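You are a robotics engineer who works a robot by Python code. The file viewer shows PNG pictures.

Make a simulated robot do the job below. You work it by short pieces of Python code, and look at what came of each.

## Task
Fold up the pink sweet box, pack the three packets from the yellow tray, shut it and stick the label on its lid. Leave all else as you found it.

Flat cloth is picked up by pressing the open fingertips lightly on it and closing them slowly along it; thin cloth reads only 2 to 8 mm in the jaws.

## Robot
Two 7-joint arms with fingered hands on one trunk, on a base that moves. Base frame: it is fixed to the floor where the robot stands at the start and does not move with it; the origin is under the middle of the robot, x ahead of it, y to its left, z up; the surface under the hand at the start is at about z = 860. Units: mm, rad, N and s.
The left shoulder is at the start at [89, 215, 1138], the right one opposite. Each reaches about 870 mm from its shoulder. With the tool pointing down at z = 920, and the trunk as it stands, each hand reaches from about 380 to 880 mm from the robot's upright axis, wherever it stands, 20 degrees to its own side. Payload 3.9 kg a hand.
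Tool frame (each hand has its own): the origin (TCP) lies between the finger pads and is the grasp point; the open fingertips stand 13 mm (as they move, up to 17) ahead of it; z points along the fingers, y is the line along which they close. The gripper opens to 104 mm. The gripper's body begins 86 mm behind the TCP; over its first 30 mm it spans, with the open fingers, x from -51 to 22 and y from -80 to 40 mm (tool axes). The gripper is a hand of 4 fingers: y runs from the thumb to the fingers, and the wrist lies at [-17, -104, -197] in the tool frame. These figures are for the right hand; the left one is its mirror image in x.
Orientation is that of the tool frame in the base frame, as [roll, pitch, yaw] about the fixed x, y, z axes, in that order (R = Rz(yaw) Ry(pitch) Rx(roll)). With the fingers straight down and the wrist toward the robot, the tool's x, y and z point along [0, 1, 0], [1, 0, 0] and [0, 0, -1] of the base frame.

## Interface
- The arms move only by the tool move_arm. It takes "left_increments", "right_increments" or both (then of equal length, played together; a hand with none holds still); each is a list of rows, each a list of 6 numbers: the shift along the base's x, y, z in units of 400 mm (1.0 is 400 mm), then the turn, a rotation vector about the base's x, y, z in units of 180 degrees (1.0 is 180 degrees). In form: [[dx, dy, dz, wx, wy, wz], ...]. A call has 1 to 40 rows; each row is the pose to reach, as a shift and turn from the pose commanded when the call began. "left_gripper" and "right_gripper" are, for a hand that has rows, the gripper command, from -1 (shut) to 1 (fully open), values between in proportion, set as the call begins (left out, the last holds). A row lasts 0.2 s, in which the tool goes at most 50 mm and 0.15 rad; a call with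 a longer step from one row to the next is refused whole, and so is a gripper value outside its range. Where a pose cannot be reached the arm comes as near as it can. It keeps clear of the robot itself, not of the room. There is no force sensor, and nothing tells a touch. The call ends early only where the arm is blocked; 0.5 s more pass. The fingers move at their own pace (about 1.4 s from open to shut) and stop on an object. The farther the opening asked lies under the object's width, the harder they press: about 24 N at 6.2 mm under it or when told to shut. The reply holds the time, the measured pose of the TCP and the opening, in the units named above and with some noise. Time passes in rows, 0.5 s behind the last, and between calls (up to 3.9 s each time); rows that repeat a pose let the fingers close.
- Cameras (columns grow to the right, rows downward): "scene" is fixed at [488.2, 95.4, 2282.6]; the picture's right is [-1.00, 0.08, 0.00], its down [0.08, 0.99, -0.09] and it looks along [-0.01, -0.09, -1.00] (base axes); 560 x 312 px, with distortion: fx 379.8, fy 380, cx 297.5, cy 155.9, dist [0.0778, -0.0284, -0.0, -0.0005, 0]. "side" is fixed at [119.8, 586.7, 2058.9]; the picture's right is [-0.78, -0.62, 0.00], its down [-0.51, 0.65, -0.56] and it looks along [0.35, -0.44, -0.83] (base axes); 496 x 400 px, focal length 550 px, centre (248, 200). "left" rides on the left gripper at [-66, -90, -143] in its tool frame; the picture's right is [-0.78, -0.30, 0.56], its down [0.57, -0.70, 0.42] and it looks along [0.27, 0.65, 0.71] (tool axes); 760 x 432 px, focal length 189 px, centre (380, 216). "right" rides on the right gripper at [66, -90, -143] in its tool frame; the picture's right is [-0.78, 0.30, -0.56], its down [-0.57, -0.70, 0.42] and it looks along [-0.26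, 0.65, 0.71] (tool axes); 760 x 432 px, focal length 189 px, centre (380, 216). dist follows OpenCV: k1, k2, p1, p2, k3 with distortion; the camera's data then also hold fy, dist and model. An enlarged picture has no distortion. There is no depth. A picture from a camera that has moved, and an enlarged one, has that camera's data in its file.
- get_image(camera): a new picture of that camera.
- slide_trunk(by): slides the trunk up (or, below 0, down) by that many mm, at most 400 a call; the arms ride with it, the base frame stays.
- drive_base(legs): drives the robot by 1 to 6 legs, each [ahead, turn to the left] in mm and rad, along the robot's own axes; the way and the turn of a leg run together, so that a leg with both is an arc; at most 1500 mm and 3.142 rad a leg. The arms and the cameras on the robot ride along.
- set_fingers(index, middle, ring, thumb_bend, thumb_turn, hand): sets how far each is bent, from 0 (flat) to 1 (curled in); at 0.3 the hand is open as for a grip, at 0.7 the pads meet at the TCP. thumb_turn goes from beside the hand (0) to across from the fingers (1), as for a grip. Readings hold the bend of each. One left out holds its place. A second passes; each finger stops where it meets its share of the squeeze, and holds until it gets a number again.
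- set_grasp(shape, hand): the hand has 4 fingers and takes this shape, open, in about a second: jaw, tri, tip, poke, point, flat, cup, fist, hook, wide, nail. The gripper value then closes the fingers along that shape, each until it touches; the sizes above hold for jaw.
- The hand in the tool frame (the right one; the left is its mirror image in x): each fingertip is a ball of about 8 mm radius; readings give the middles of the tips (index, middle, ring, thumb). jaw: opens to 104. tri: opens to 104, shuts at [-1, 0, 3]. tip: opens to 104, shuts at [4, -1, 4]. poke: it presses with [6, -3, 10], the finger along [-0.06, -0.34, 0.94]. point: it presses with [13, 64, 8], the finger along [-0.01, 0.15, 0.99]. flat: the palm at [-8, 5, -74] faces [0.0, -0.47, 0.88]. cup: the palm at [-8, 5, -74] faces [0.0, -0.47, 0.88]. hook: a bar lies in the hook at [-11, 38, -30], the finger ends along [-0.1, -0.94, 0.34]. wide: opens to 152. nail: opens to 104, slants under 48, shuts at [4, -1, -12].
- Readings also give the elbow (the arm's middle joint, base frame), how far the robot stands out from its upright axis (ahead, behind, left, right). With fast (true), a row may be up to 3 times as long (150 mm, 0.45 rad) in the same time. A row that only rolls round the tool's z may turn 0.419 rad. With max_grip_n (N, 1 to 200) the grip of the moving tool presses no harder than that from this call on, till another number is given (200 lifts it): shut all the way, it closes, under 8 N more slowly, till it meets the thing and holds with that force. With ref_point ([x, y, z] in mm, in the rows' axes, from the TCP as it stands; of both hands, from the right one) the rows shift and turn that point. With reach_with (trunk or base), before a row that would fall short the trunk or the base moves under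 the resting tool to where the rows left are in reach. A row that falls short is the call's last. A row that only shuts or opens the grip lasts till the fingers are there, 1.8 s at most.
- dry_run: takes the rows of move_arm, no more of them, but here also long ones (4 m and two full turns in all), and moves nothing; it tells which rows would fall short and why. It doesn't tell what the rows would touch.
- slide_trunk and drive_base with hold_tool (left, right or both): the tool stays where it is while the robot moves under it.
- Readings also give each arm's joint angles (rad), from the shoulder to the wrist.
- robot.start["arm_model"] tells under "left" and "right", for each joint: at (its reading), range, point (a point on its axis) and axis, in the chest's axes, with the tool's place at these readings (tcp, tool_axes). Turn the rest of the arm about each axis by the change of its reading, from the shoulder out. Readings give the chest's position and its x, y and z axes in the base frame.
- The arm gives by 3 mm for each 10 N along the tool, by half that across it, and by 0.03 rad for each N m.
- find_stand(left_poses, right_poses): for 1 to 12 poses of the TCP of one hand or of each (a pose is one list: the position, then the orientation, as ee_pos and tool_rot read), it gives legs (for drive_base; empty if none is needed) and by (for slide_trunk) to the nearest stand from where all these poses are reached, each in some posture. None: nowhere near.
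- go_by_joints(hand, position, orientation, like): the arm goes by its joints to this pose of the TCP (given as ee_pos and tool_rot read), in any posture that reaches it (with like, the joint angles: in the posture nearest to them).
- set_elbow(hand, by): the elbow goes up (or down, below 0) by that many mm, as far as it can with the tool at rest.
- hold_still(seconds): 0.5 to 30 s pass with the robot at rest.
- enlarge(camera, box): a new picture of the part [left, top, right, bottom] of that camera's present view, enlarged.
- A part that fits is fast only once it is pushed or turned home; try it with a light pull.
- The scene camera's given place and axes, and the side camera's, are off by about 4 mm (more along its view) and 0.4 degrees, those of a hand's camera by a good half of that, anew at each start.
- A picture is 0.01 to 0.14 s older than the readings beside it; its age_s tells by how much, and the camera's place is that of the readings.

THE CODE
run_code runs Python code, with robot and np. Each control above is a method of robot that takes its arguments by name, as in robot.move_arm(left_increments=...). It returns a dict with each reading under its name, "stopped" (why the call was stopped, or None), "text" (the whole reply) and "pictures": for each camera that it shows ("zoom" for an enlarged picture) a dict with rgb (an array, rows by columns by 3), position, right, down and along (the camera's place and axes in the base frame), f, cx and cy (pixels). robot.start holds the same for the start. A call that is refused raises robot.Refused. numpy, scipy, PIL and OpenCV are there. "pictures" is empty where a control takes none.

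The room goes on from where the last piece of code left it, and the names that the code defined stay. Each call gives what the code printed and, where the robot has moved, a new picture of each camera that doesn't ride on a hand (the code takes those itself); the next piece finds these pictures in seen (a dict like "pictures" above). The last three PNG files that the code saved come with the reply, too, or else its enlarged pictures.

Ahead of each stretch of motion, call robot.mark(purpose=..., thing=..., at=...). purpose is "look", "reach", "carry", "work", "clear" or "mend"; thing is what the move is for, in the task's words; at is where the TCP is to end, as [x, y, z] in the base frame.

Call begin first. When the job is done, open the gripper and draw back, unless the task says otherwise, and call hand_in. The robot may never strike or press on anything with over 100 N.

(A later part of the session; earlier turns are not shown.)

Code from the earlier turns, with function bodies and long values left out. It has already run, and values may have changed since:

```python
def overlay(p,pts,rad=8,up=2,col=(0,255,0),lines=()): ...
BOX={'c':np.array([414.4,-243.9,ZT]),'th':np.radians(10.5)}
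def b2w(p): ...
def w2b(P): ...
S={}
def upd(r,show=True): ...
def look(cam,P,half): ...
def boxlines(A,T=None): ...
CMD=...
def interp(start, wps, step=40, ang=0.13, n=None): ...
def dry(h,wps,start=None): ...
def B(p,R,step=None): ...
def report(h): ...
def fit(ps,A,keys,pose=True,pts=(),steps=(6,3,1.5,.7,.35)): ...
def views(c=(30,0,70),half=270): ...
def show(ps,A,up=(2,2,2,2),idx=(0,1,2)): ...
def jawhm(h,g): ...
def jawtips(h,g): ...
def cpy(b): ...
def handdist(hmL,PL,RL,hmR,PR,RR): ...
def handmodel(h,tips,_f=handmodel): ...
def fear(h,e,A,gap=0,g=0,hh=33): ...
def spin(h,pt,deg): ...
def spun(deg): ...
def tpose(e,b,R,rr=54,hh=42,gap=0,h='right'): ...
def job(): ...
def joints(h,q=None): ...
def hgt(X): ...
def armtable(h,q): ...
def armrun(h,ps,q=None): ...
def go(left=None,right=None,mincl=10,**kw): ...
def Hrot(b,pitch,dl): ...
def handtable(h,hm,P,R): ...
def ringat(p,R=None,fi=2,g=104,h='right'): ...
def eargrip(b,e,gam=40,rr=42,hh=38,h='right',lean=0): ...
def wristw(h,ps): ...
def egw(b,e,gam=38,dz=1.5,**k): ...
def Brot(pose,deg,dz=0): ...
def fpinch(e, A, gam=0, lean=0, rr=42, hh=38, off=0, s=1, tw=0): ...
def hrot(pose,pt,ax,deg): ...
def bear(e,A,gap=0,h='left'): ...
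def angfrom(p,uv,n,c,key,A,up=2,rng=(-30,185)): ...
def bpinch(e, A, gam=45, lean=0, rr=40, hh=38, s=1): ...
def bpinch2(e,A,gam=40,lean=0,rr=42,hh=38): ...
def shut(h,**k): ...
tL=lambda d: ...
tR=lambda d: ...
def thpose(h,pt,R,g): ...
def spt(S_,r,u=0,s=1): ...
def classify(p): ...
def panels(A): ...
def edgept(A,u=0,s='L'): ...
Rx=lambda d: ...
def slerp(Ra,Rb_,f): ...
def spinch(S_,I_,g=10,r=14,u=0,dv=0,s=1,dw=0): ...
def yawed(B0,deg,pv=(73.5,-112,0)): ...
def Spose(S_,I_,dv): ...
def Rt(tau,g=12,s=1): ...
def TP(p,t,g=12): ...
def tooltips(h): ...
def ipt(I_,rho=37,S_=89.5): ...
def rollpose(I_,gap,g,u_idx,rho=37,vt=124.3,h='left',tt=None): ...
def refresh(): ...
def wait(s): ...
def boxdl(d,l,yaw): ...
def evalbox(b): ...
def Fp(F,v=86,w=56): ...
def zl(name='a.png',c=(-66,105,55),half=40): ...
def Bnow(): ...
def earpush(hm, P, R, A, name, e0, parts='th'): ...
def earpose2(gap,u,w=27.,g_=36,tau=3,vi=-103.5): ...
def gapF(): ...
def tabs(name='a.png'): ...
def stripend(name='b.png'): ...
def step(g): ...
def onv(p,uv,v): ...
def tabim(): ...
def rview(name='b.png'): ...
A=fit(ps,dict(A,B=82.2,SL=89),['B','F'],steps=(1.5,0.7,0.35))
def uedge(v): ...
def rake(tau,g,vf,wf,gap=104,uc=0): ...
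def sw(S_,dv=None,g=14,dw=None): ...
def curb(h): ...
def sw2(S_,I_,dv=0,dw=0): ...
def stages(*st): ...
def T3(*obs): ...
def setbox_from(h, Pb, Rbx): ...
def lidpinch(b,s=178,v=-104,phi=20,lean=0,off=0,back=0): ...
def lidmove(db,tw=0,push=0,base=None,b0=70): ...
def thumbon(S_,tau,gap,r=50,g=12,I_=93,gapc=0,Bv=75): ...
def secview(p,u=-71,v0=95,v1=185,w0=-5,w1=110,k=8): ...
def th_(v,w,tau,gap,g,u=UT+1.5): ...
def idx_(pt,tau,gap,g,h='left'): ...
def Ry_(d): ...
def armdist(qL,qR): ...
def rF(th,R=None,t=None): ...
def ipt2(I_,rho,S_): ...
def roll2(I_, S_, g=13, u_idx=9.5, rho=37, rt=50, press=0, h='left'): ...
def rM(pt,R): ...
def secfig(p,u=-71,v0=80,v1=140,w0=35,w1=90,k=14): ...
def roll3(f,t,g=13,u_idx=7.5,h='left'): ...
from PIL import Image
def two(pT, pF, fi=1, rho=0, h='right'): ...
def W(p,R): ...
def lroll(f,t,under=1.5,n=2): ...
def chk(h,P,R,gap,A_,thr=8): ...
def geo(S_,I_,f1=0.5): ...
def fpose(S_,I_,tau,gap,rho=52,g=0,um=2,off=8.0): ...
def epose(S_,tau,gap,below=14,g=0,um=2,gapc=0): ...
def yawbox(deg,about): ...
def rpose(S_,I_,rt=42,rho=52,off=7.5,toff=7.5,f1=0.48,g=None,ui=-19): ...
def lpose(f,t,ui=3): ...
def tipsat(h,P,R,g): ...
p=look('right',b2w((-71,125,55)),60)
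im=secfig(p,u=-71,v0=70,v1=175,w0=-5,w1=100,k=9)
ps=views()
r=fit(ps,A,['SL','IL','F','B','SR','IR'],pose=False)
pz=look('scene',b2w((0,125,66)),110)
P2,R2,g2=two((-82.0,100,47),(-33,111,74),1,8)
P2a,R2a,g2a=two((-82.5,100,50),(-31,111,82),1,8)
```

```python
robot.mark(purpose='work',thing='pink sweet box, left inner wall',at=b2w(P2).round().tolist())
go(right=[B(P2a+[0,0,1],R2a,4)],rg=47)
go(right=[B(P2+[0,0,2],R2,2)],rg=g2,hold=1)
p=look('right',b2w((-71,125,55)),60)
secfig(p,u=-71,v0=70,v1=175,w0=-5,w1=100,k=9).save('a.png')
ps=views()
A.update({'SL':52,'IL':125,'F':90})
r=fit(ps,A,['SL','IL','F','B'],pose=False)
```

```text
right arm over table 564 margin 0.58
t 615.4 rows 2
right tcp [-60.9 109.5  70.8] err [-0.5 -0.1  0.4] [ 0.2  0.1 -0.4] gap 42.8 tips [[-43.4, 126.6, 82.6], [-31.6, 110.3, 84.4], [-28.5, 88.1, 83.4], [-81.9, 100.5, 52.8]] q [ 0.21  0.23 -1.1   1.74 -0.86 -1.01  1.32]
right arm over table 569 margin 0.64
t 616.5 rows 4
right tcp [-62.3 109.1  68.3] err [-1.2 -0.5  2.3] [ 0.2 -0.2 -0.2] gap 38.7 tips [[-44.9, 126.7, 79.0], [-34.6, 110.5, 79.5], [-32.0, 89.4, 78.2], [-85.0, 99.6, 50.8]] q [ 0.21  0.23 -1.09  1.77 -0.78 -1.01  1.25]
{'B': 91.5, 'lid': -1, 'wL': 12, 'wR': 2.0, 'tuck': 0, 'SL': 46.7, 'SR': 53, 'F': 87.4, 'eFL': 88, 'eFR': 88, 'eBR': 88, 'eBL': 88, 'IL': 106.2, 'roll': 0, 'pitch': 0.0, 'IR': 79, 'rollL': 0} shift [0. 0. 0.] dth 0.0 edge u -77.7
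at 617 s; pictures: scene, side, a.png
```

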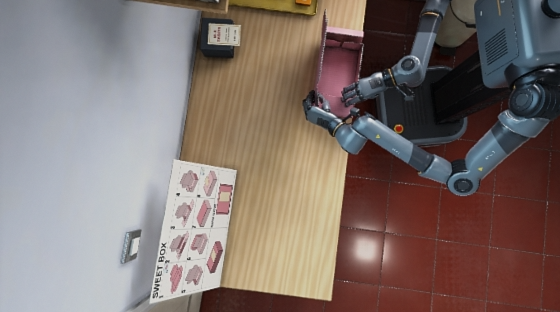

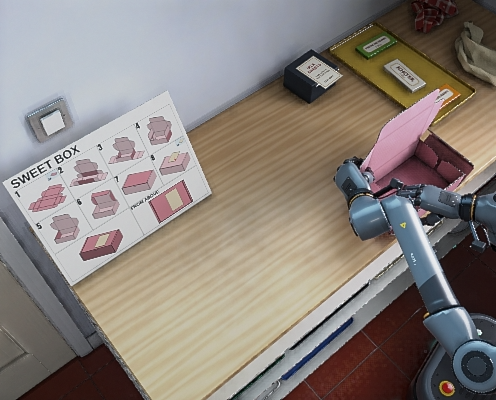

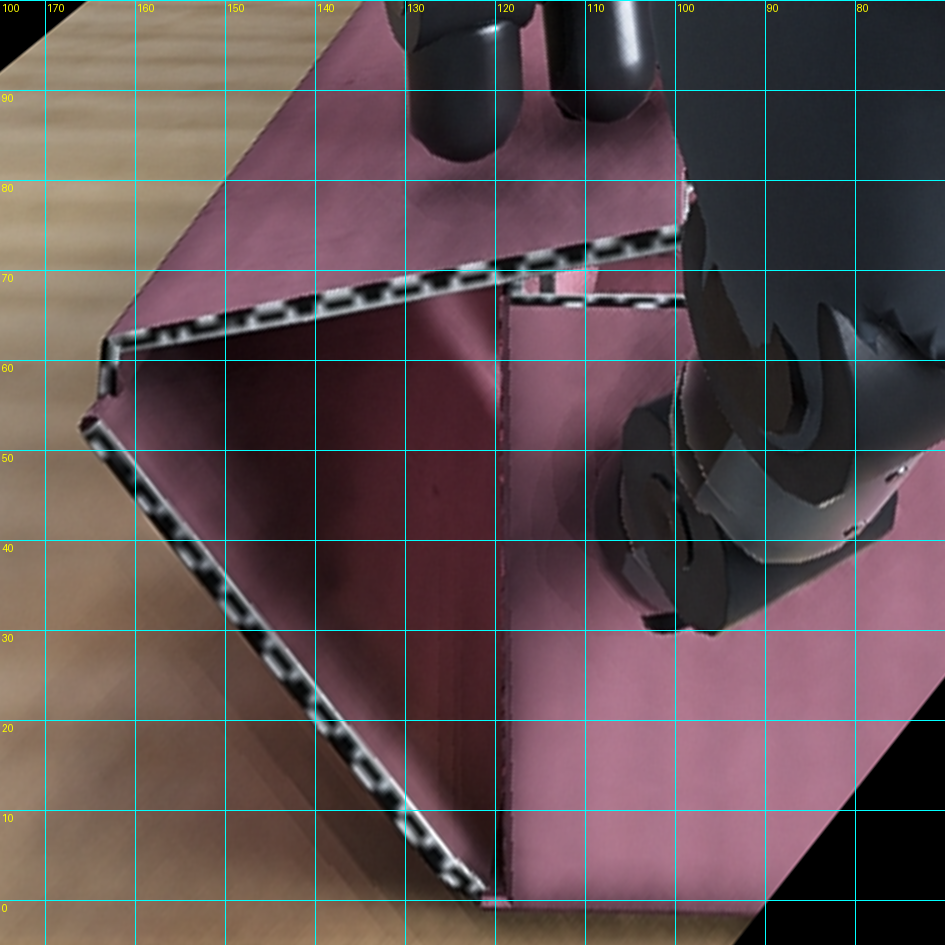

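```python
print(S['right_bend'])
b=S['right_bend']
tb=b['thumb_bend'] if isinstance(b,dict) else b[3]
robot.mark(purpose='work',thing='pink sweet box, front wall',at=np.round(S['right_ee_pos']).tolist())
r=robot.set_fingers(thumb_bend=float(tb+0.035),hand='right'); upd(r,False); report('right'); print(S['right_bend'])
p=look('right',b2w((-71,125,55)),60)
secfig(p,u=-71,v0=70,v1=175,w0=-5,w1=100,k=9).save('a.png')
ps=views()
r=fit(ps,A,['SL','IL','F','B'],pose=False)
```

```text
[0.57, 0.55, 0.6, 0.55, 1.0]
right tcp [-63.4 109.1  66.3] err [-2.3 -0.5  0.4] [ 0.2 -0.1 -0.1] gap 28.3 tips [[-46.0, 126.8, 77.0], [-31.2, 111.6, 78.7], [-33.0, 89.5, 76.2], [-77.3, 106.2, 54.1]] q [ 0.21  0.24 -1.09  1.76 -0.78 -1.01  1.25]
[0.57, 0.51, 0.6, 0.63, 1.0]
{'B': 93.4, 'lid': -1, 'wL': 12, 'wR': 2.0, 'tuck': 0, 'SL': 45.3, 'SR': 53, 'F': 89.2, 'eFL': 88, 'eFR': 88, 'eBR': 88, 'eBL': 88, 'IL': 108.5, 'roll': 0, 'pitch': 0.0, 'IR': 79, 'rollL': 0} shift [0. 0. 0.] dth 0.0 edge u -77.7
at 617 s; pictures: scene, side, a.png
```

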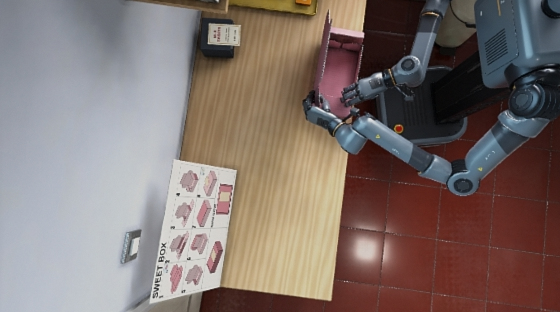

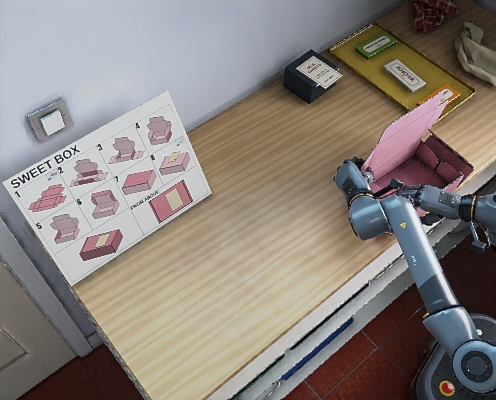

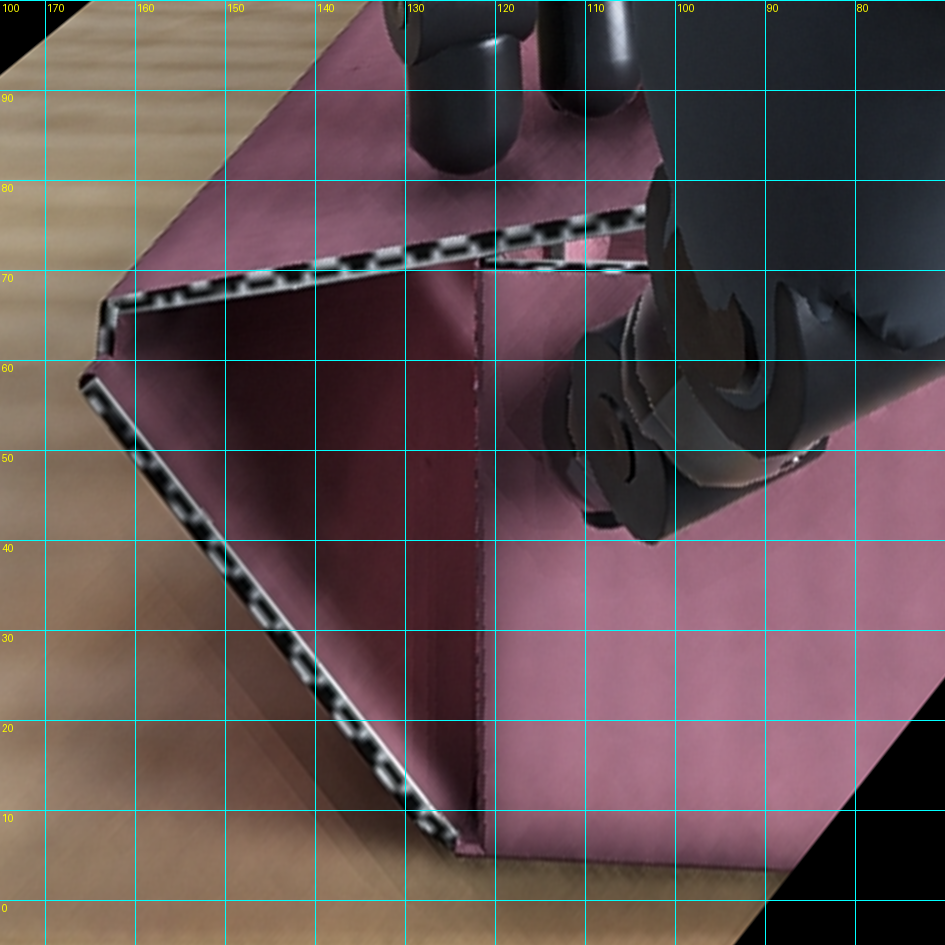

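```python
sv=cpy(BOX)
A.update({'SL':50,'IL':118,'F':90,'B':92})
r=fit(ps,A,['SL','IL','F','B','SR','IR'],pose=True)
A2=r
show(ps,A2,idx=(1,2,3))
print(BOX, sv)
report('left'); report('right')
```

```text
{'B': 94.2, 'lid': -1, 'wL': 12, 'wR': 2.0, 'tuck': 0, 'SL': 51.1, 'SR': 50.8, 'F': 89.6, 'eFL': 88, 'eFR': 88, 'eBR': 88, 'eBL': 88, 'IL': 108.2, 'roll': 0, 'pitch': 0.0, 'IR': 81.5, 'rollL': 0} shift [1.6 5.5 0. ] dth -1.75 edge u -79.3
{'c': array([ 302.16, -322.63,  862.5 ]), 'th': np.float64(-0.23726204012246987)} {'c': array([ 299.47, -327.65,  862.5 ]), 'th': np.float64(-0.20671877821256907)}
left tcp [ 65.6 111.2 122.2] err [-0.9  0.6 -0.8] [ 0.1 -0.4  0.4] gap 1.4 tips [[76.0, 104.7, 127.1], [74.0, 115.2, 112.4], [71.6, 130.3, 98.8], [59.6, 107.9, 120.9]] q [ 0.43  0.77 -0.57  1.74  1.31 -0.55  0.64]
right tcp [-68.1 101.6  66.3] err [-2.3 -0.6  0.4] [ 0.2 -0.1 -0.1] gap 28.3 tips [[-51.3, 119.8, 77.0], [-36.0, 105.1, 78.7], [-37.1, 82.9, 76.2], [-81.9, 98.3, 54.1]] q [ 0.21  0.24 -1.09  1.76 -0.78 -1.01  1.25]
at 617 s; pictures: a.png, b.png, c.png
```

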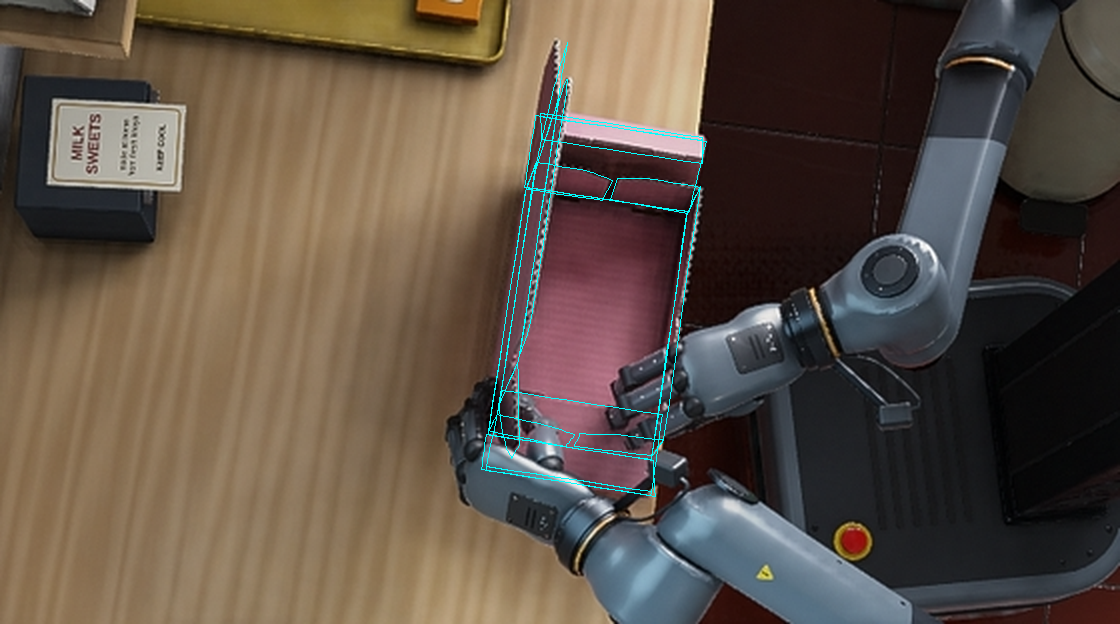

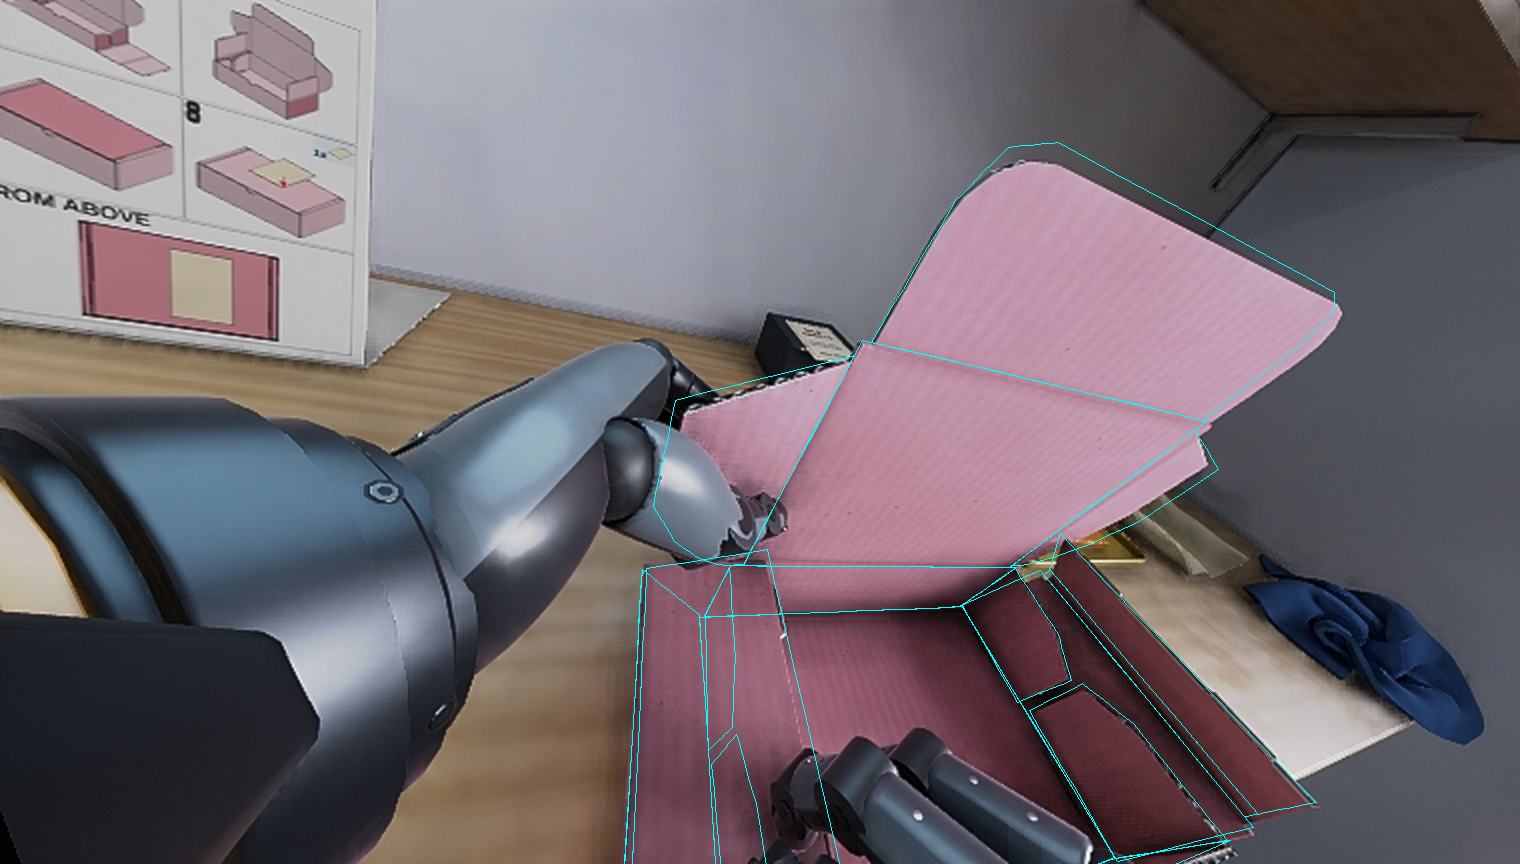

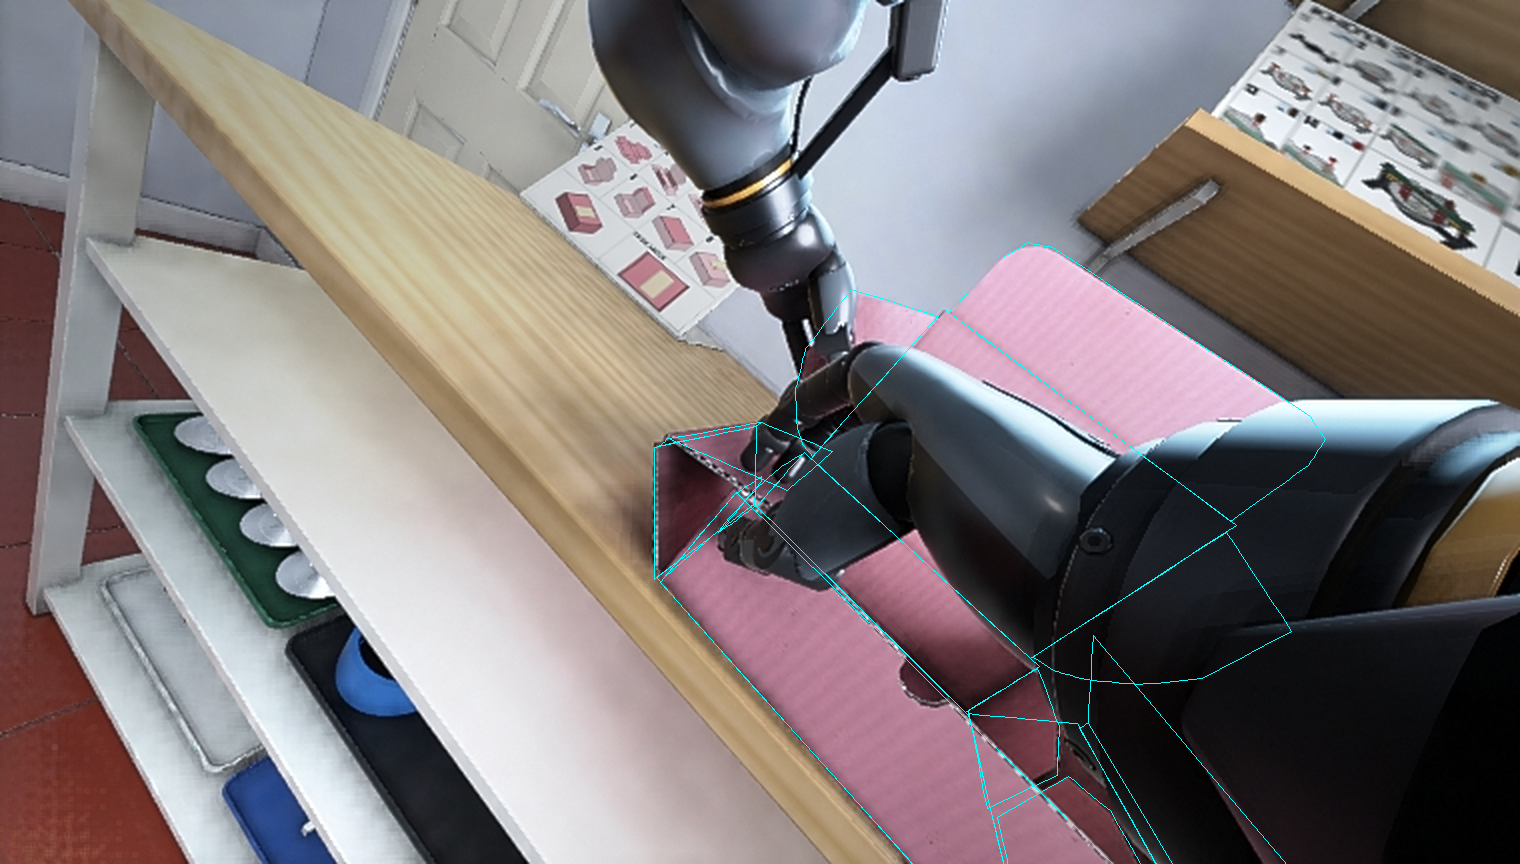

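```python
A.update(A2)
Pc,Rc=curb('right')
robot.mark(purpose='work',thing='pink sweet box, left inner wall',at=b2w(Pc+[-2,0,-7]).round().tolist())
go(right=[B(Pc+[-2,0,-7],Rc,3.5)])
print(S['right_bend'])
p=look('right',b2w((-71,120,55)),60)
secfig(p,u=-71,v0=65,v1=170,w0=-5,w1=100,k=9).save('a.png')
ps=views()
sv=cpy(BOX)
r=fit(ps,A,['SL','IL','F','B','lid'],pose=False)
report('left')
```

```text
right arm over table 569 margin 0.64
t 618.5 rows 3
right tcp [-68.9 101.7  64.4] err [-1.1 -0.5  5.4] [ 0.4 -0.9 -0.1] gap 40.4 tips [[-52.2, 119.8, 75.4], [-37.8, 105.8, 78.5], [-38.1, 83.0, 74.6], [-91.5, 91.0, 46.4]] q [ 0.2   0.24 -1.09  1.75 -0.8  -1.    1.27]
[0.57, 0.51, 0.6, 0.56, 1.0]
{'B': 94.6, 'lid': -0.7, 'wL': 12, 'wR': 2.0, 'tuck': 0, 'SL': 50.4, 'SR': 50.8, 'F': 88.9, 'eFL': 88, 'eFR': 88, 'eBR': 88, 'eBL': 88, 'IL': 108.2, 'roll': 0, 'pitch': 0.0, 'IR': 81.5, 'rollL': 0} shift [0. 0. 0.] dth 0.0 edge u -79.3
left tcp [ 65.5 111.1 122.3] err [-1.   0.5 -0.7] [ 0.1 -0.4  0.4] gap 1.4 tips [[75.9, 104.6, 127.2], [74.0, 115.0, 112.5], [71.5, 130.1, 98.9], [59.5, 107.8, 121.0]] q [ 0.43  0.77 -0.57  1.74  1.31 -0.55  0.63]
at 618 s; pictures: scene, side, a.png
```

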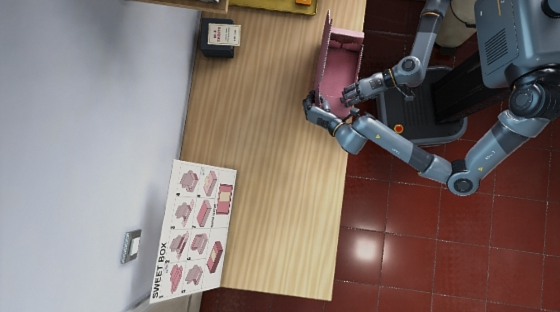

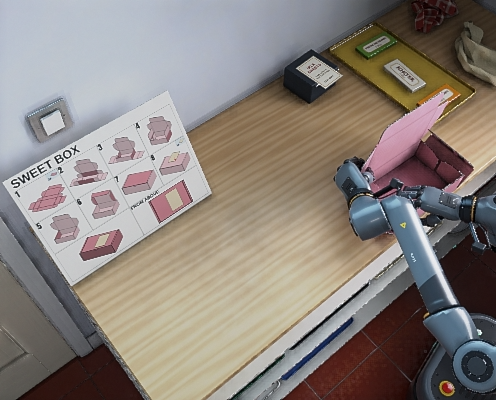

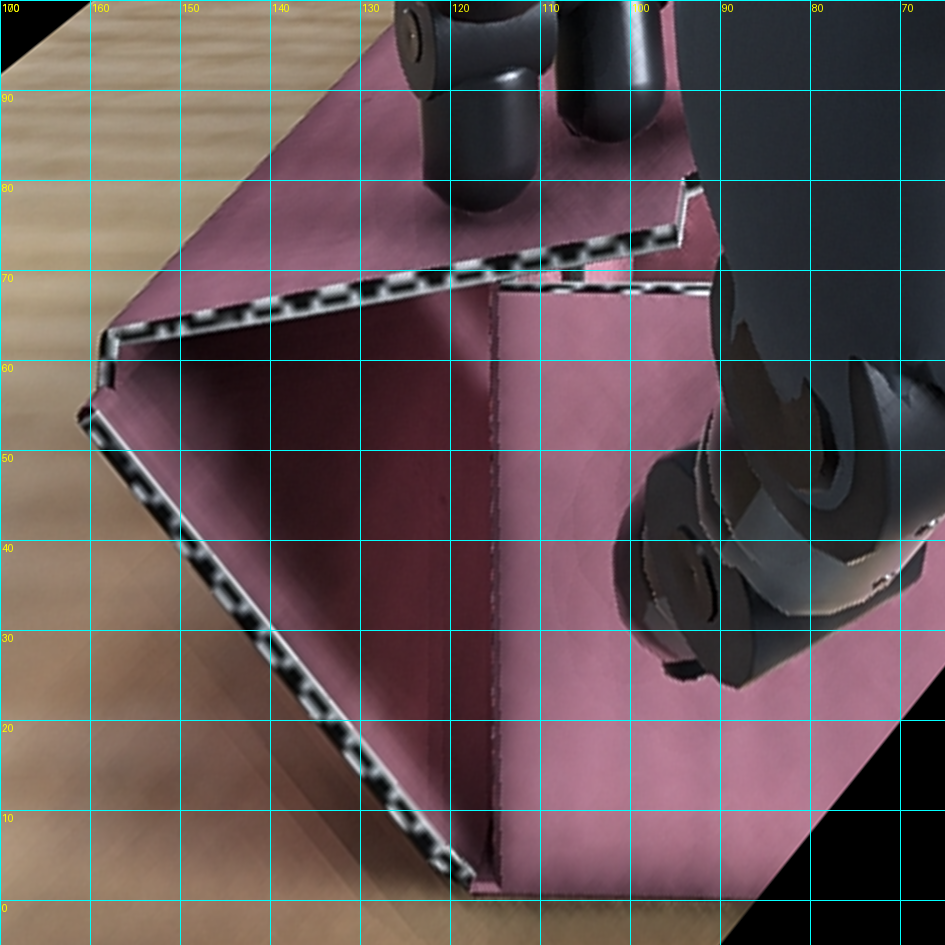

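```python
print(Rt(20,0,1).round(2), Rt(20,13,1).round(2))
print(np.round(jawtips('left',52),1))
A.update({'B':92,'F':89,'IL':120,'SL':51})
PRc,RRc=curb('right')
hmR=jawhm('right',40)
def lclamp(tau,g,gap,um,v=112,w=78.8):
    R=Rt(tau,g,1); t=jawtips('left',gap)
    P=np.array([um,v,w])-R@t[1]
    return P,R
for tau in (10,20,30):
  for g in (0,13):
    for um in (12,20):
        P,R=lclamp(tau,g,52,um)
        o=armrun('left',interp(CMD['left'],[B(*lidpinch(92,122,114,35,-8,off=1,back=100)),B(P+[0,20,40],R),B(P,R)]))
        print(tau,g,um,tipsat('left',P,R,52),'hd',np.round(handdist(jawhm('left',52),P,R,hmR,PRc,RRc),1) ,chk('left',P,R,52,A,12), type(o), len(o))
```

```text
[[ 1.    0.    0.  ]
 [ 0.   -0.94 -0.34]
 [ 0.    0.34 -0.94]] [[ 0.97  0.    0.22]
 [ 0.08 -0.94 -0.33]
 [ 0.21  0.34 -0.92]]
[[ -9.7  33.9   4.7]
 [ 10.7  33.6   4.7]
 [ 32.5  33.9   1.3]
 [ -0.  -34.6   2.6]]
Traceback (most recent call last):
  File "code416", line 16, in <module>
    print(tau,g,um,tipsat('left',P,R,52),'hd',np.round(handdist(jawhm('left',52),P,R,hmR,PRc,RRc),1) ,chk('left',P,R,52,A,12), type(o), len(o))
                                              ~~~~~~~~^^^^^^^^^^^^^^^^^^^^^^^^^^^^^^^^^^^^^^^^^^^^^^
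numpy._core._exceptions._UFuncNoLoopError: ufunc 'multiply' did not contain a loop with signature matching types (dtype('<U21'), dtype('float64')) -> None
at 618 s; pictures: none, as the robot has not moved
```

```python
x=jawhm('left',52); print(type(x), len(x), [type(y) for y in x][:3], x[0] if len(x)>2 else [np.shape(y) for y in x])
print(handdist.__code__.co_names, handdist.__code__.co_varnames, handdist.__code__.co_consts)
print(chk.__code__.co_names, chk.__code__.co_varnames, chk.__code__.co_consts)
print(o[:2] if hasattr(o,'__len__') else o)
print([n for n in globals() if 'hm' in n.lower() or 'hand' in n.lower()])
```

```text
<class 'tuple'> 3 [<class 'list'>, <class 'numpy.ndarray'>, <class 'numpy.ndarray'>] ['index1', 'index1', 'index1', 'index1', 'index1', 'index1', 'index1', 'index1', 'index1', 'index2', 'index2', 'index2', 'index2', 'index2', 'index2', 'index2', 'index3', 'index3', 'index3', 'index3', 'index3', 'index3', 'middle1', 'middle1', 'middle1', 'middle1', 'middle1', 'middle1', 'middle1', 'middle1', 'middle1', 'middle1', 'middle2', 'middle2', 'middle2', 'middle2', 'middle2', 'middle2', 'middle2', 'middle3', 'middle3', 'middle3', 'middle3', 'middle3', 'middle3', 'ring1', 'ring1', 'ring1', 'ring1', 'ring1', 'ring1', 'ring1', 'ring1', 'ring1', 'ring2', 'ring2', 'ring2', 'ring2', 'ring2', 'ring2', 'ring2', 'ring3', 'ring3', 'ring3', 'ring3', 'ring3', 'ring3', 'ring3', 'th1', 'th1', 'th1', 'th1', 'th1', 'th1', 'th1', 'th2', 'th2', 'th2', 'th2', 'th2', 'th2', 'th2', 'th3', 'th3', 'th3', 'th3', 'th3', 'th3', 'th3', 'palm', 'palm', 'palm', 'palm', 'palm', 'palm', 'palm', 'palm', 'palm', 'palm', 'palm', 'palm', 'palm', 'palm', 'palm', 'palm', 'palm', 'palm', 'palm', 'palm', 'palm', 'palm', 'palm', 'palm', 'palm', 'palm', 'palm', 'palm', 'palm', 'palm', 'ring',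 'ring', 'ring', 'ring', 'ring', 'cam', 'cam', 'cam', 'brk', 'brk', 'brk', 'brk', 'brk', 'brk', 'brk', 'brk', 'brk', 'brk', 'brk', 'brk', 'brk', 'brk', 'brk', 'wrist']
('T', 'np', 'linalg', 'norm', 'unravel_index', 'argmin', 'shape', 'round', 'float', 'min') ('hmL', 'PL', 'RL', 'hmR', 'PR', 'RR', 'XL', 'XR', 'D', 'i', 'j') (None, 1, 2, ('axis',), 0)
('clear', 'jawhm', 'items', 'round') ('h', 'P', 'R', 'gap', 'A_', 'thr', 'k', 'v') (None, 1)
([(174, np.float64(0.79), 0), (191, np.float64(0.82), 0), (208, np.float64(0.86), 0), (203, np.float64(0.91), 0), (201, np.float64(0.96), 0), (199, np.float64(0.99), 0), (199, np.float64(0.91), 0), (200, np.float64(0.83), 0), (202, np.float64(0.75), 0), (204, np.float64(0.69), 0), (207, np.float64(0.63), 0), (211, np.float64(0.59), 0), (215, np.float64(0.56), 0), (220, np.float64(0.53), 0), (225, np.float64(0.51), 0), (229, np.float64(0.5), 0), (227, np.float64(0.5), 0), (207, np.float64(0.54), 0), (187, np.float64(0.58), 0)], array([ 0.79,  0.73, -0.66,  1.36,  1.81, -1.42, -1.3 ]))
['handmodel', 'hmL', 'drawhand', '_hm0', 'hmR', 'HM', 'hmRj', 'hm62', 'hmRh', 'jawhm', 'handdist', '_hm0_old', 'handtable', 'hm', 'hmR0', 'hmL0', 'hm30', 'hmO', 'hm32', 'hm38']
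at 618 s; pictures: none, as the robot has not moved
```

```python
for tau in (10,20,30):
  for g in (0,13):
    for um in (12,20):
        P,R=lclamp(tau,g,52,um)
        o,q=armrun('left',interp(CMD['left'],[B(*lidpinch(92,122,114,35,-8,off=1,back=100)),B(P+[0,20,40],R),B(P,R)]))
        print(tau,g,um,tipsat('left',P,R,52),'hd',handdist(jawhm('left',52),P,R,hmR,PRc,RRc) ,chk('left',P,R,52,A,12), o[-1], min(x[1] for x in o), q.round(2), armdist(q,np.array(S['right_joint angles'])))
```

```text
10 0 12 [[-8.3, 111.7, 78.9], [12.0, 112.0, 78.8], [33.9, 112.2, 82.1], [1.3, 179.5, 69.0]] hd (13, 'index2', 'ring2') {'ring3-eBL': 10.1, 'palm-wL': 4.1, 'index3-IL': 2.2, 'middle3-IL': 2.2, 'ring3-IL': 5.5} (187, np.float64(0.58), 0) 0.5 [ 0.79  0.73 -0.66  1.36  1.81 -1.42 -1.3 ] 243
10 0 20 [[-0.3, 111.7, 78.9], [20.0, 112.0, 78.8], [41.9, 112.2, 82.1], [9.3, 179.5, 69.0]] hd (19, 'index2', 'ring2') {'middle3-eBL': 8.5, 'ring3-eBL': 9.3, 'ring1-wL': 7.6, 'palm-wL': -3.8, 'index3-IL': 2.2, 'middle3-IL': 2.2, 'ring3-IL': 5.5} (187, np.float64(0.58), 0) 0.49 [ 0.82  0.71 -0.67  1.31  1.81 -1.43 -1.32] 243
10 13 12 [[-7.8, 110.9, 74.4], [12.0, 112.0, 78.8], [32.5, 113.1, 86.9], [1.1, 179.1, 66.6]] hd (9, 'index2', 'middle2') {'index3-eFL': 9.1, 'index3-IL': -2.4, 'middle3-IL': 2.2, 'ring3-IL': 10.3} (165, np.float64(0.73), 0) 0.65 [ 0.6   0.75 -0.53  1.59  1.67 -1.28 -1.35] 227
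10 13 20 [[0.2, 110.9, 74.4], [20.0, 112.0, 78.8], [40.5, 113.1, 86.9], [9.1, 179.1, 66.6]] hd (15, 'index2', 'ring2') {'middle3-eBL': 8.5, 'index3-IL': -2.4, 'middle3-IL': 2.2, 'ring3-IL': 10.3} (165, np.float64(0.72), 0) 0.64 [ 0.62  0.74 -0.53  1.55  1.67 -1.29 -1.36] 228
20 0 12 [[-8.3, 111.7, 78.9], [12.0, 112.0, 78.8], [33.9, 112.8, 82.0], [1.3, 176.8, 57.5]] hd (14, 'index2', 'middle2') {'ring3-eBL': 10.0, 'palm-wL': 4.3, 'th3-SL': 9.5, 'th3-stL': 9.5, 'index3-IL': 2.2, 'middle3-IL': 2.2, 'ring3-IL': 5.5} (158, np.float64(0.51), 0) 0.44 [ 0.75  0.66 -0.55  1.22  1.89 -1.49 -1.42] 245
20 0 20 [[-0.3, 111.7, 78.9], [20.0, 112.0, 78.8], [41.9, 112.8, 82.0], [9.3, 176.8, 57.5]] hd (21, 'index2', 'ring2') {'middle3-eBL': 8.5, 'ring3-eBL': 9.2, 'ring1-wL': 4.7, 'palm-wL': -3.7, 'th3-SL': 9.5, 'th3-stL': 9.5, 'index3-IL': 2.2, 'middle3-IL': 2.2, 'ring3-IL': 5.5} (158, np.float64(0.51), 0) 0.43 [ 0.78  0.64 -0.56  1.17  1.89 -1.5  -1.44] 240
20 13 12 [[-7.8, 110.1, 74.6], [12.0, 112.0, 78.8], [32.5, 114.5, 86.6], [1.1, 175.9, 55.1]] hd (10, 'index2', 'middle2') {'index3-eFL': 9.4, 'th3-SL': 8.4, 'th3-stL': 8.4, 'index3-IL': -2.3, 'middle3-IL': 2.2, 'ring3-IL': 10.2, 'th3-IL': 11.8} (137, np.float64(0.66), 0) 0.59 [ 0.54  0.67 -0.4   1.47  1.76 -1.35 -1.47] 235
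20 13 20 [[0.2, 110.1, 74.6], [20.0, 112.0, 78.8], [40.5, 114.5, 86.6], [9.1, 175.9, 55.1]] hd (17, 'index2', 'ring2') {'middle3-eBL': 8.5, 'th3-SL': 8.4, 'th3-stL': 8.4, 'index3-IL': -2.3, 'middle3-IL': 2.2, 'ring3-IL': 10.2, 'th3-IL': 11.8} (137, np.float64(0.66), 0) 0.59 [ 0.57  0.65 -0.41  1.43  1.76 -1.35 -1.48] 235
30 0 12 [[-8.3, 111.7, 79.0], [12.0, 112.0, 78.8], [33.9, 113.4, 81.9], [1.3, 172.1, 46.5]] hd (15, 'index2', 'middle2') {'ring3-eBL': 9.8, 'ring1-wL': 9.9, 'palm-wL': 4.5, 'th3-SL': 6.8, 'th3-stL': 6.8, 'index3-IL': 2.3, 'middle3-IL': 2.2, 'ring3-IL': 5.4} (120, np.float64(0.43), 0) 0.37 [ 0.74  0.58 -0.45  1.05  1.96 -1.58 -1.55] 231
30 0 20 [[-0.3, 111.7, 79.0], [20.0, 112.0, 78.8], [41.9, 113.4, 81.9], [9.3, 172.1, 46.5]] hd (23, 'index2', 'middle2') {'middle3-eBL': 8.5, 'ring3-eBL': 9.1, 'ring1-wL': 2.1, 'palm-wL': -3.3, 'th3-SL': 6.8, 'th3-stL': 6.8, 'index3-IL': 2.3, 'middle3-IL': 2.2, 'ring3-IL': 5.4} (120, np.float64(0.42), 0) 0.36 [ 0.78  0.56 -0.46  0.98  1.96 -1.59 -1.57] 226
30 13 12 [[-7.8, 109.4, 75.0], [12.0, 112.0, 78.8], [32.5, 115.8, 86.0], [1.1, 170.8, 44.4]] hd (10, 'index2', 'middle2') {'index3-eFL': 9.9, 'th3-SL': 7.0, 'th3-stL': 7.0, 'index3-IL': -2.0, 'middle3-IL': 2.2, 'ring3-IL': 9.9} (106, np.float64(0.58), 0) 0.52 [ 0.52  0.58 -0.29  1.33  1.85 -1.43 -1.58] 236
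30 13 20 [[0.2, 109.4, 75.0], [20.0, 112.0, 78.8], [40.5, 115.8, 86.0], [9.1, 170.8, 44.4]] hd (18, 'index2', 'middle2') {'middle3-eBL': 8.5, 'th3-SL': 7.0, 'th3-stL': 7.0, 'index3-IL': -2.0, 'middle3-IL': 2.2, 'ring3-IL': 9.9} (106, np.float64(0.57), 0) 0.52 [ 0.55  0.57 -0.3   1.29  1.84 -1.43 -1.59] 235
at 618 s; pictures: none, as the robot has not moved
```

```python
def lclamp(tau,g,gap,ui=0,v=111,w=77.3):
    R=Rt(tau,g,1); t=jawtips('left',gap)
    return np.array([ui,v,w])-R@t[0],R
PL0,RL0=curb('left')
PLc,RLc=lclamp(15,9,52)
Pb=PL0-RL0[:,2]*95
wps=[B(Pb,RL0,25),B(PLc+[0,35,55],slerp(RL0,RLc,0.75),30),B(PLc+[0,3,14],RLc,20)]
At=dict(A); At['B']=93
def pathchk(h,wps,gap,At,other=None,thr=10,start=None):
    pp=interp(start or CMD[h],wps)
    for i,(p_,R_) in enumerate(pp):
        Pb_=w2b(p_); 
        c,s=np.cos(BOX['th']),np.sin(BOX['th']); Rz=np.array([[c,-s,0],[s,c,0],[0,0,1]])
        Rb2=Rz.T@R_
        d=chk(h,Pb_,Rb2,gap,At,thr)
        hd=None
        if other is not None:
            hd=handdist(jawhm(h,gap),Pb_,Rb2,*other)
        print(i,Pb_.round(0),d,hd)
pathchk('left',wps,52,At,(hmR,PRc+[0,0,5],RRc))
print(tipsat('left',PLc,RLc,52))
```

```text
0 [ 62. 130. 136.] {} (61, 'th2', 'middle1')
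1 [ 58. 149. 150.] {} (70, 'th3', 'middle1')
2 [ 54. 168. 163.] {} (80, 'th3', 'index1')
3 [ 50. 187. 177.] {} (93, 'th3', 'index1')
4 [ 47. 187. 173.] {} (89, 'th3', 'index1')
5 [ 43. 186. 168.] {} (86, 'th3', 'index1')
6 [ 39. 185. 164.] {'index3-wL': 8.6} (83, 'th3', 'index1')
7 [ 35. 185. 160.] {'index3-wL': 1.2} (82, 'th3', 'index1')
8 [ 32. 184. 155.] {'index2-wL': 1.9, 'index3-wL': -6.3, 'middle3-wL': 9.7} (81, 'th3', 'index1')
9 [ 28. 183. 151.] {'index2-wL': -5.8, 'index3-wL': -6.4, 'middle3-wL': 3.6} (81, 'th3', 'index1')
10 [ 24. 183. 147.] {'index1-wL': 8.9, 'index2-wL': -3.5, 'index3-wL': -1.6, 'middle2-wL': 3.9, 'middle3-wL': -2.1} (81, 'th3', 'index2')
11 [ 20. 182. 142.] {'index1-wL': 7.9, 'index2-wL': 4.1, 'index3-wL': 6.9, 'middle1-wL': 9.3, 'middle2-wL': -3.4, 'middle3-wL': -3.7} (81, 'th3', 'index2')
12 [ 16. 182. 138.] {'middle1-wL': 2.5, 'middle2-wL': -4.4, 'middle3-wL': -2.5, 'ring2-wL': 8.7, 'ring3-wL': 5.1} (79, 'index3', 'middle1')
13 [ 13. 181. 134.] {'middle1-wL': 1.7, 'middle2-wL': 2.0, 'middle3-wL': 4.9, 'ring1-wL': 7.4, 'ring2-wL': -0.2, 'ring3-wL': -1.8} (71, 'index3', 'middle1')
14 [  9. 180. 129.] {'middle1-wL': 8.1, 'middle2-wL': 9.6, 'ring1-wL': -2.2, 'ring2-wL': -9.3, 'ring3-wL': -7.4} (62, 'index3', 'index1')
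15 [  9. 172. 119.] {'ring1-wL': -8.0, 'ring2-wL': -6.4, 'ring3-wL': -2.5} (52, 'index3', 'middle2')
16 [  9. 164. 109.] {'ring1-wL': -1.1, 'ring2-wL': 1.3, 'ring3-wL': 4.1, 'palm-wL': 7.6} (41, 'index3', 'middle2')
17 [  9. 156.  99.] {'ring1-wL': 6.6, 'ring2-wL': 9.2, 'palm-wL': 2.4} (31, 'index3', 'middle2')
18 [  9. 148.  88.] {'palm-wL': 7.9} (22, 'index2', 'ring2')
[[0.0, 111.0, 77.3], [20.1, 112.1, 80.3], [41.2, 113.6, 86.9], [9.2, 178.1, 63.0]]
at 618 s; pictures: none, as the robot has not moved
```

```python
Pb=PL0-RL0[:,2]*90
wps=[B(Pb,RL0,30),B(np.array([22,205,165.]),slerp(RL0,RLc,0.4),30),B(np.array([-5,195,135.]),slerp(RL0,RLc,0.92),30),B(PLc+[-3,12,26],RLc,25),B(PLc+[0,2,10],RLc,20)]
pathchk('left',wps,52,At,(hmR,PRc+[0,0,5],RRc))
```

```text
0 [ 61. 135. 140.] {} (64, 'th2', 'middle1')
1 [ 56. 159. 157.] {} (76, 'th3', 'middle1')
2 [ 51. 183. 174.] {} (90, 'th3', 'index1')
3 [ 46. 187. 172.] {} (89, 'th3', 'index1')
4 [ 42. 190. 171.] {} (89, 'th3', 'index1')
5 [ 37. 194. 169.] {} (90, 'th3', 'index1')
6 [ 32. 198. 168.] {} (92, 'th3', 'index1')
7 [ 27. 201. 166.] {'index3-wL': 9.8} (95, 'th3', 'index1')
8 [ 22. 205. 165.] {} (99, 'th3', 'index1')
9 [ 19. 204. 161.] {} (99, 'th3', 'index1')
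10 [ 15. 203. 158.] {} (99, 'th3', 'index1')
11 [ 12. 201. 154.] {} (92, 'index3', 'index1')
12 [  8. 200. 150.] {} (83, 'index3', 'index1')
13 [  5. 199. 146.] {} (75, 'index3', 'index1')
14 [  2. 198. 142.] {'ring2-wL': 6.8, 'ring3-wL': 8.7} (66, 'index3', 'index1')
15 [ -2. 196. 139.] {'ring2-wL': 7.5, 'ring3-wL': 9.4} (58, 'index3', 'index1')
16 [ -5. 195. 135.] {} (50, 'index3', 'index1')
17 [ -1. 182. 123.] {} (42, 'index3', 'index1')
18 [  2. 170. 112.] {} (34, 'index3', 'index2')
19 [  6. 157. 100.] {} (26, 'index3', 'middle2')
20 [  9. 147.  84.] {'palm-wL': 8.0} (20, 'index2', 'ring2')
at 618 s; pictures: none, as the robot has not moved
```

```python
wps=[B(PL0,RL0),B(PL0-RL0[:,2]*3,RL0,1.5),B(Pb,RL0,30),B(np.array([22,211,165.]),slerp(RL0,RLc,0.4),30),B(np.array([-5,201,135.]),slerp(RL0,RLc,0.92),30),B(PLc+[-3,12,26],RLc,25),B(PLc+[0,2,10],RLc,20)]
robot.mark(purpose='reach',thing='pink sweet box, left inner wall',at=b2w(PLc).round().tolist())
go(left=wps,lg=52,max_grip_n=200)
report('right')
p=look('right',b2w((-71,120,55)),60)
secfig(p,u=-71,v0=65,v1=170,w0=-5,w1=100,k=9).save('a.png')
ps=views()
A.update({'B':90})
r=fit(ps,A,['SL','IL','F','B','lid'],pose=False)
Image.fromarray(overlay(ps[0],[],lines=boxlines(r))if False else ps[0]['rgb']).resize((992,800)).save('b.png')
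Image.fromarray(ps[2]['rgb']).resize((1520,864)).save('c.png')
```

```text
left arm over table 158 margin 0.53
t 625.7 rows 24
left tcp [  7.8 148.7  84.5] err [-1.1  1.4  0.1] [ 0.   0.2 -0.2] gap 50.8 tips [[-1.9, 114.4, 88.1], [18.8, 115.9, 91.2], [39.4, 118.0, 97.6], [8.2, 182.2, 72.4]] q [ 0.64  0.68 -0.46  1.44  1.73 -1.41 -1.38]
right tcp [-68.9 101.8  64.5] err [-1.  -0.4  5.6] [ 0.4 -0.9 -0.3] gap 35.4 tips [[-52.1, 119.9, 75.5], [-37.7, 105.8, 78.6], [-38.1, 83.0, 74.8], [-86.6, 94.7, 49.8]] q [ 0.2   0.24 -1.09  1.75 -0.8  -1.    1.27]
{'B': 90.3, 'lid': -1.0, 'wL': 12, 'wR': 2.0, 'tuck': 0, 'SL': 51.0, 'SR': 50.8, 'F': 89.7, 'eFL': 88, 'eFR': 88, 'eBR': 88, 'eBL': 88, 'IL': 120.0, 'roll': 0, 'pitch': 0.0, 'IR': 81.5, 'rollL': 0} shift [0. 0. 0.] dth 0.0 edge u -79.3
at 626 s; pictures: scene, side, a.png, b.png, c.png
```

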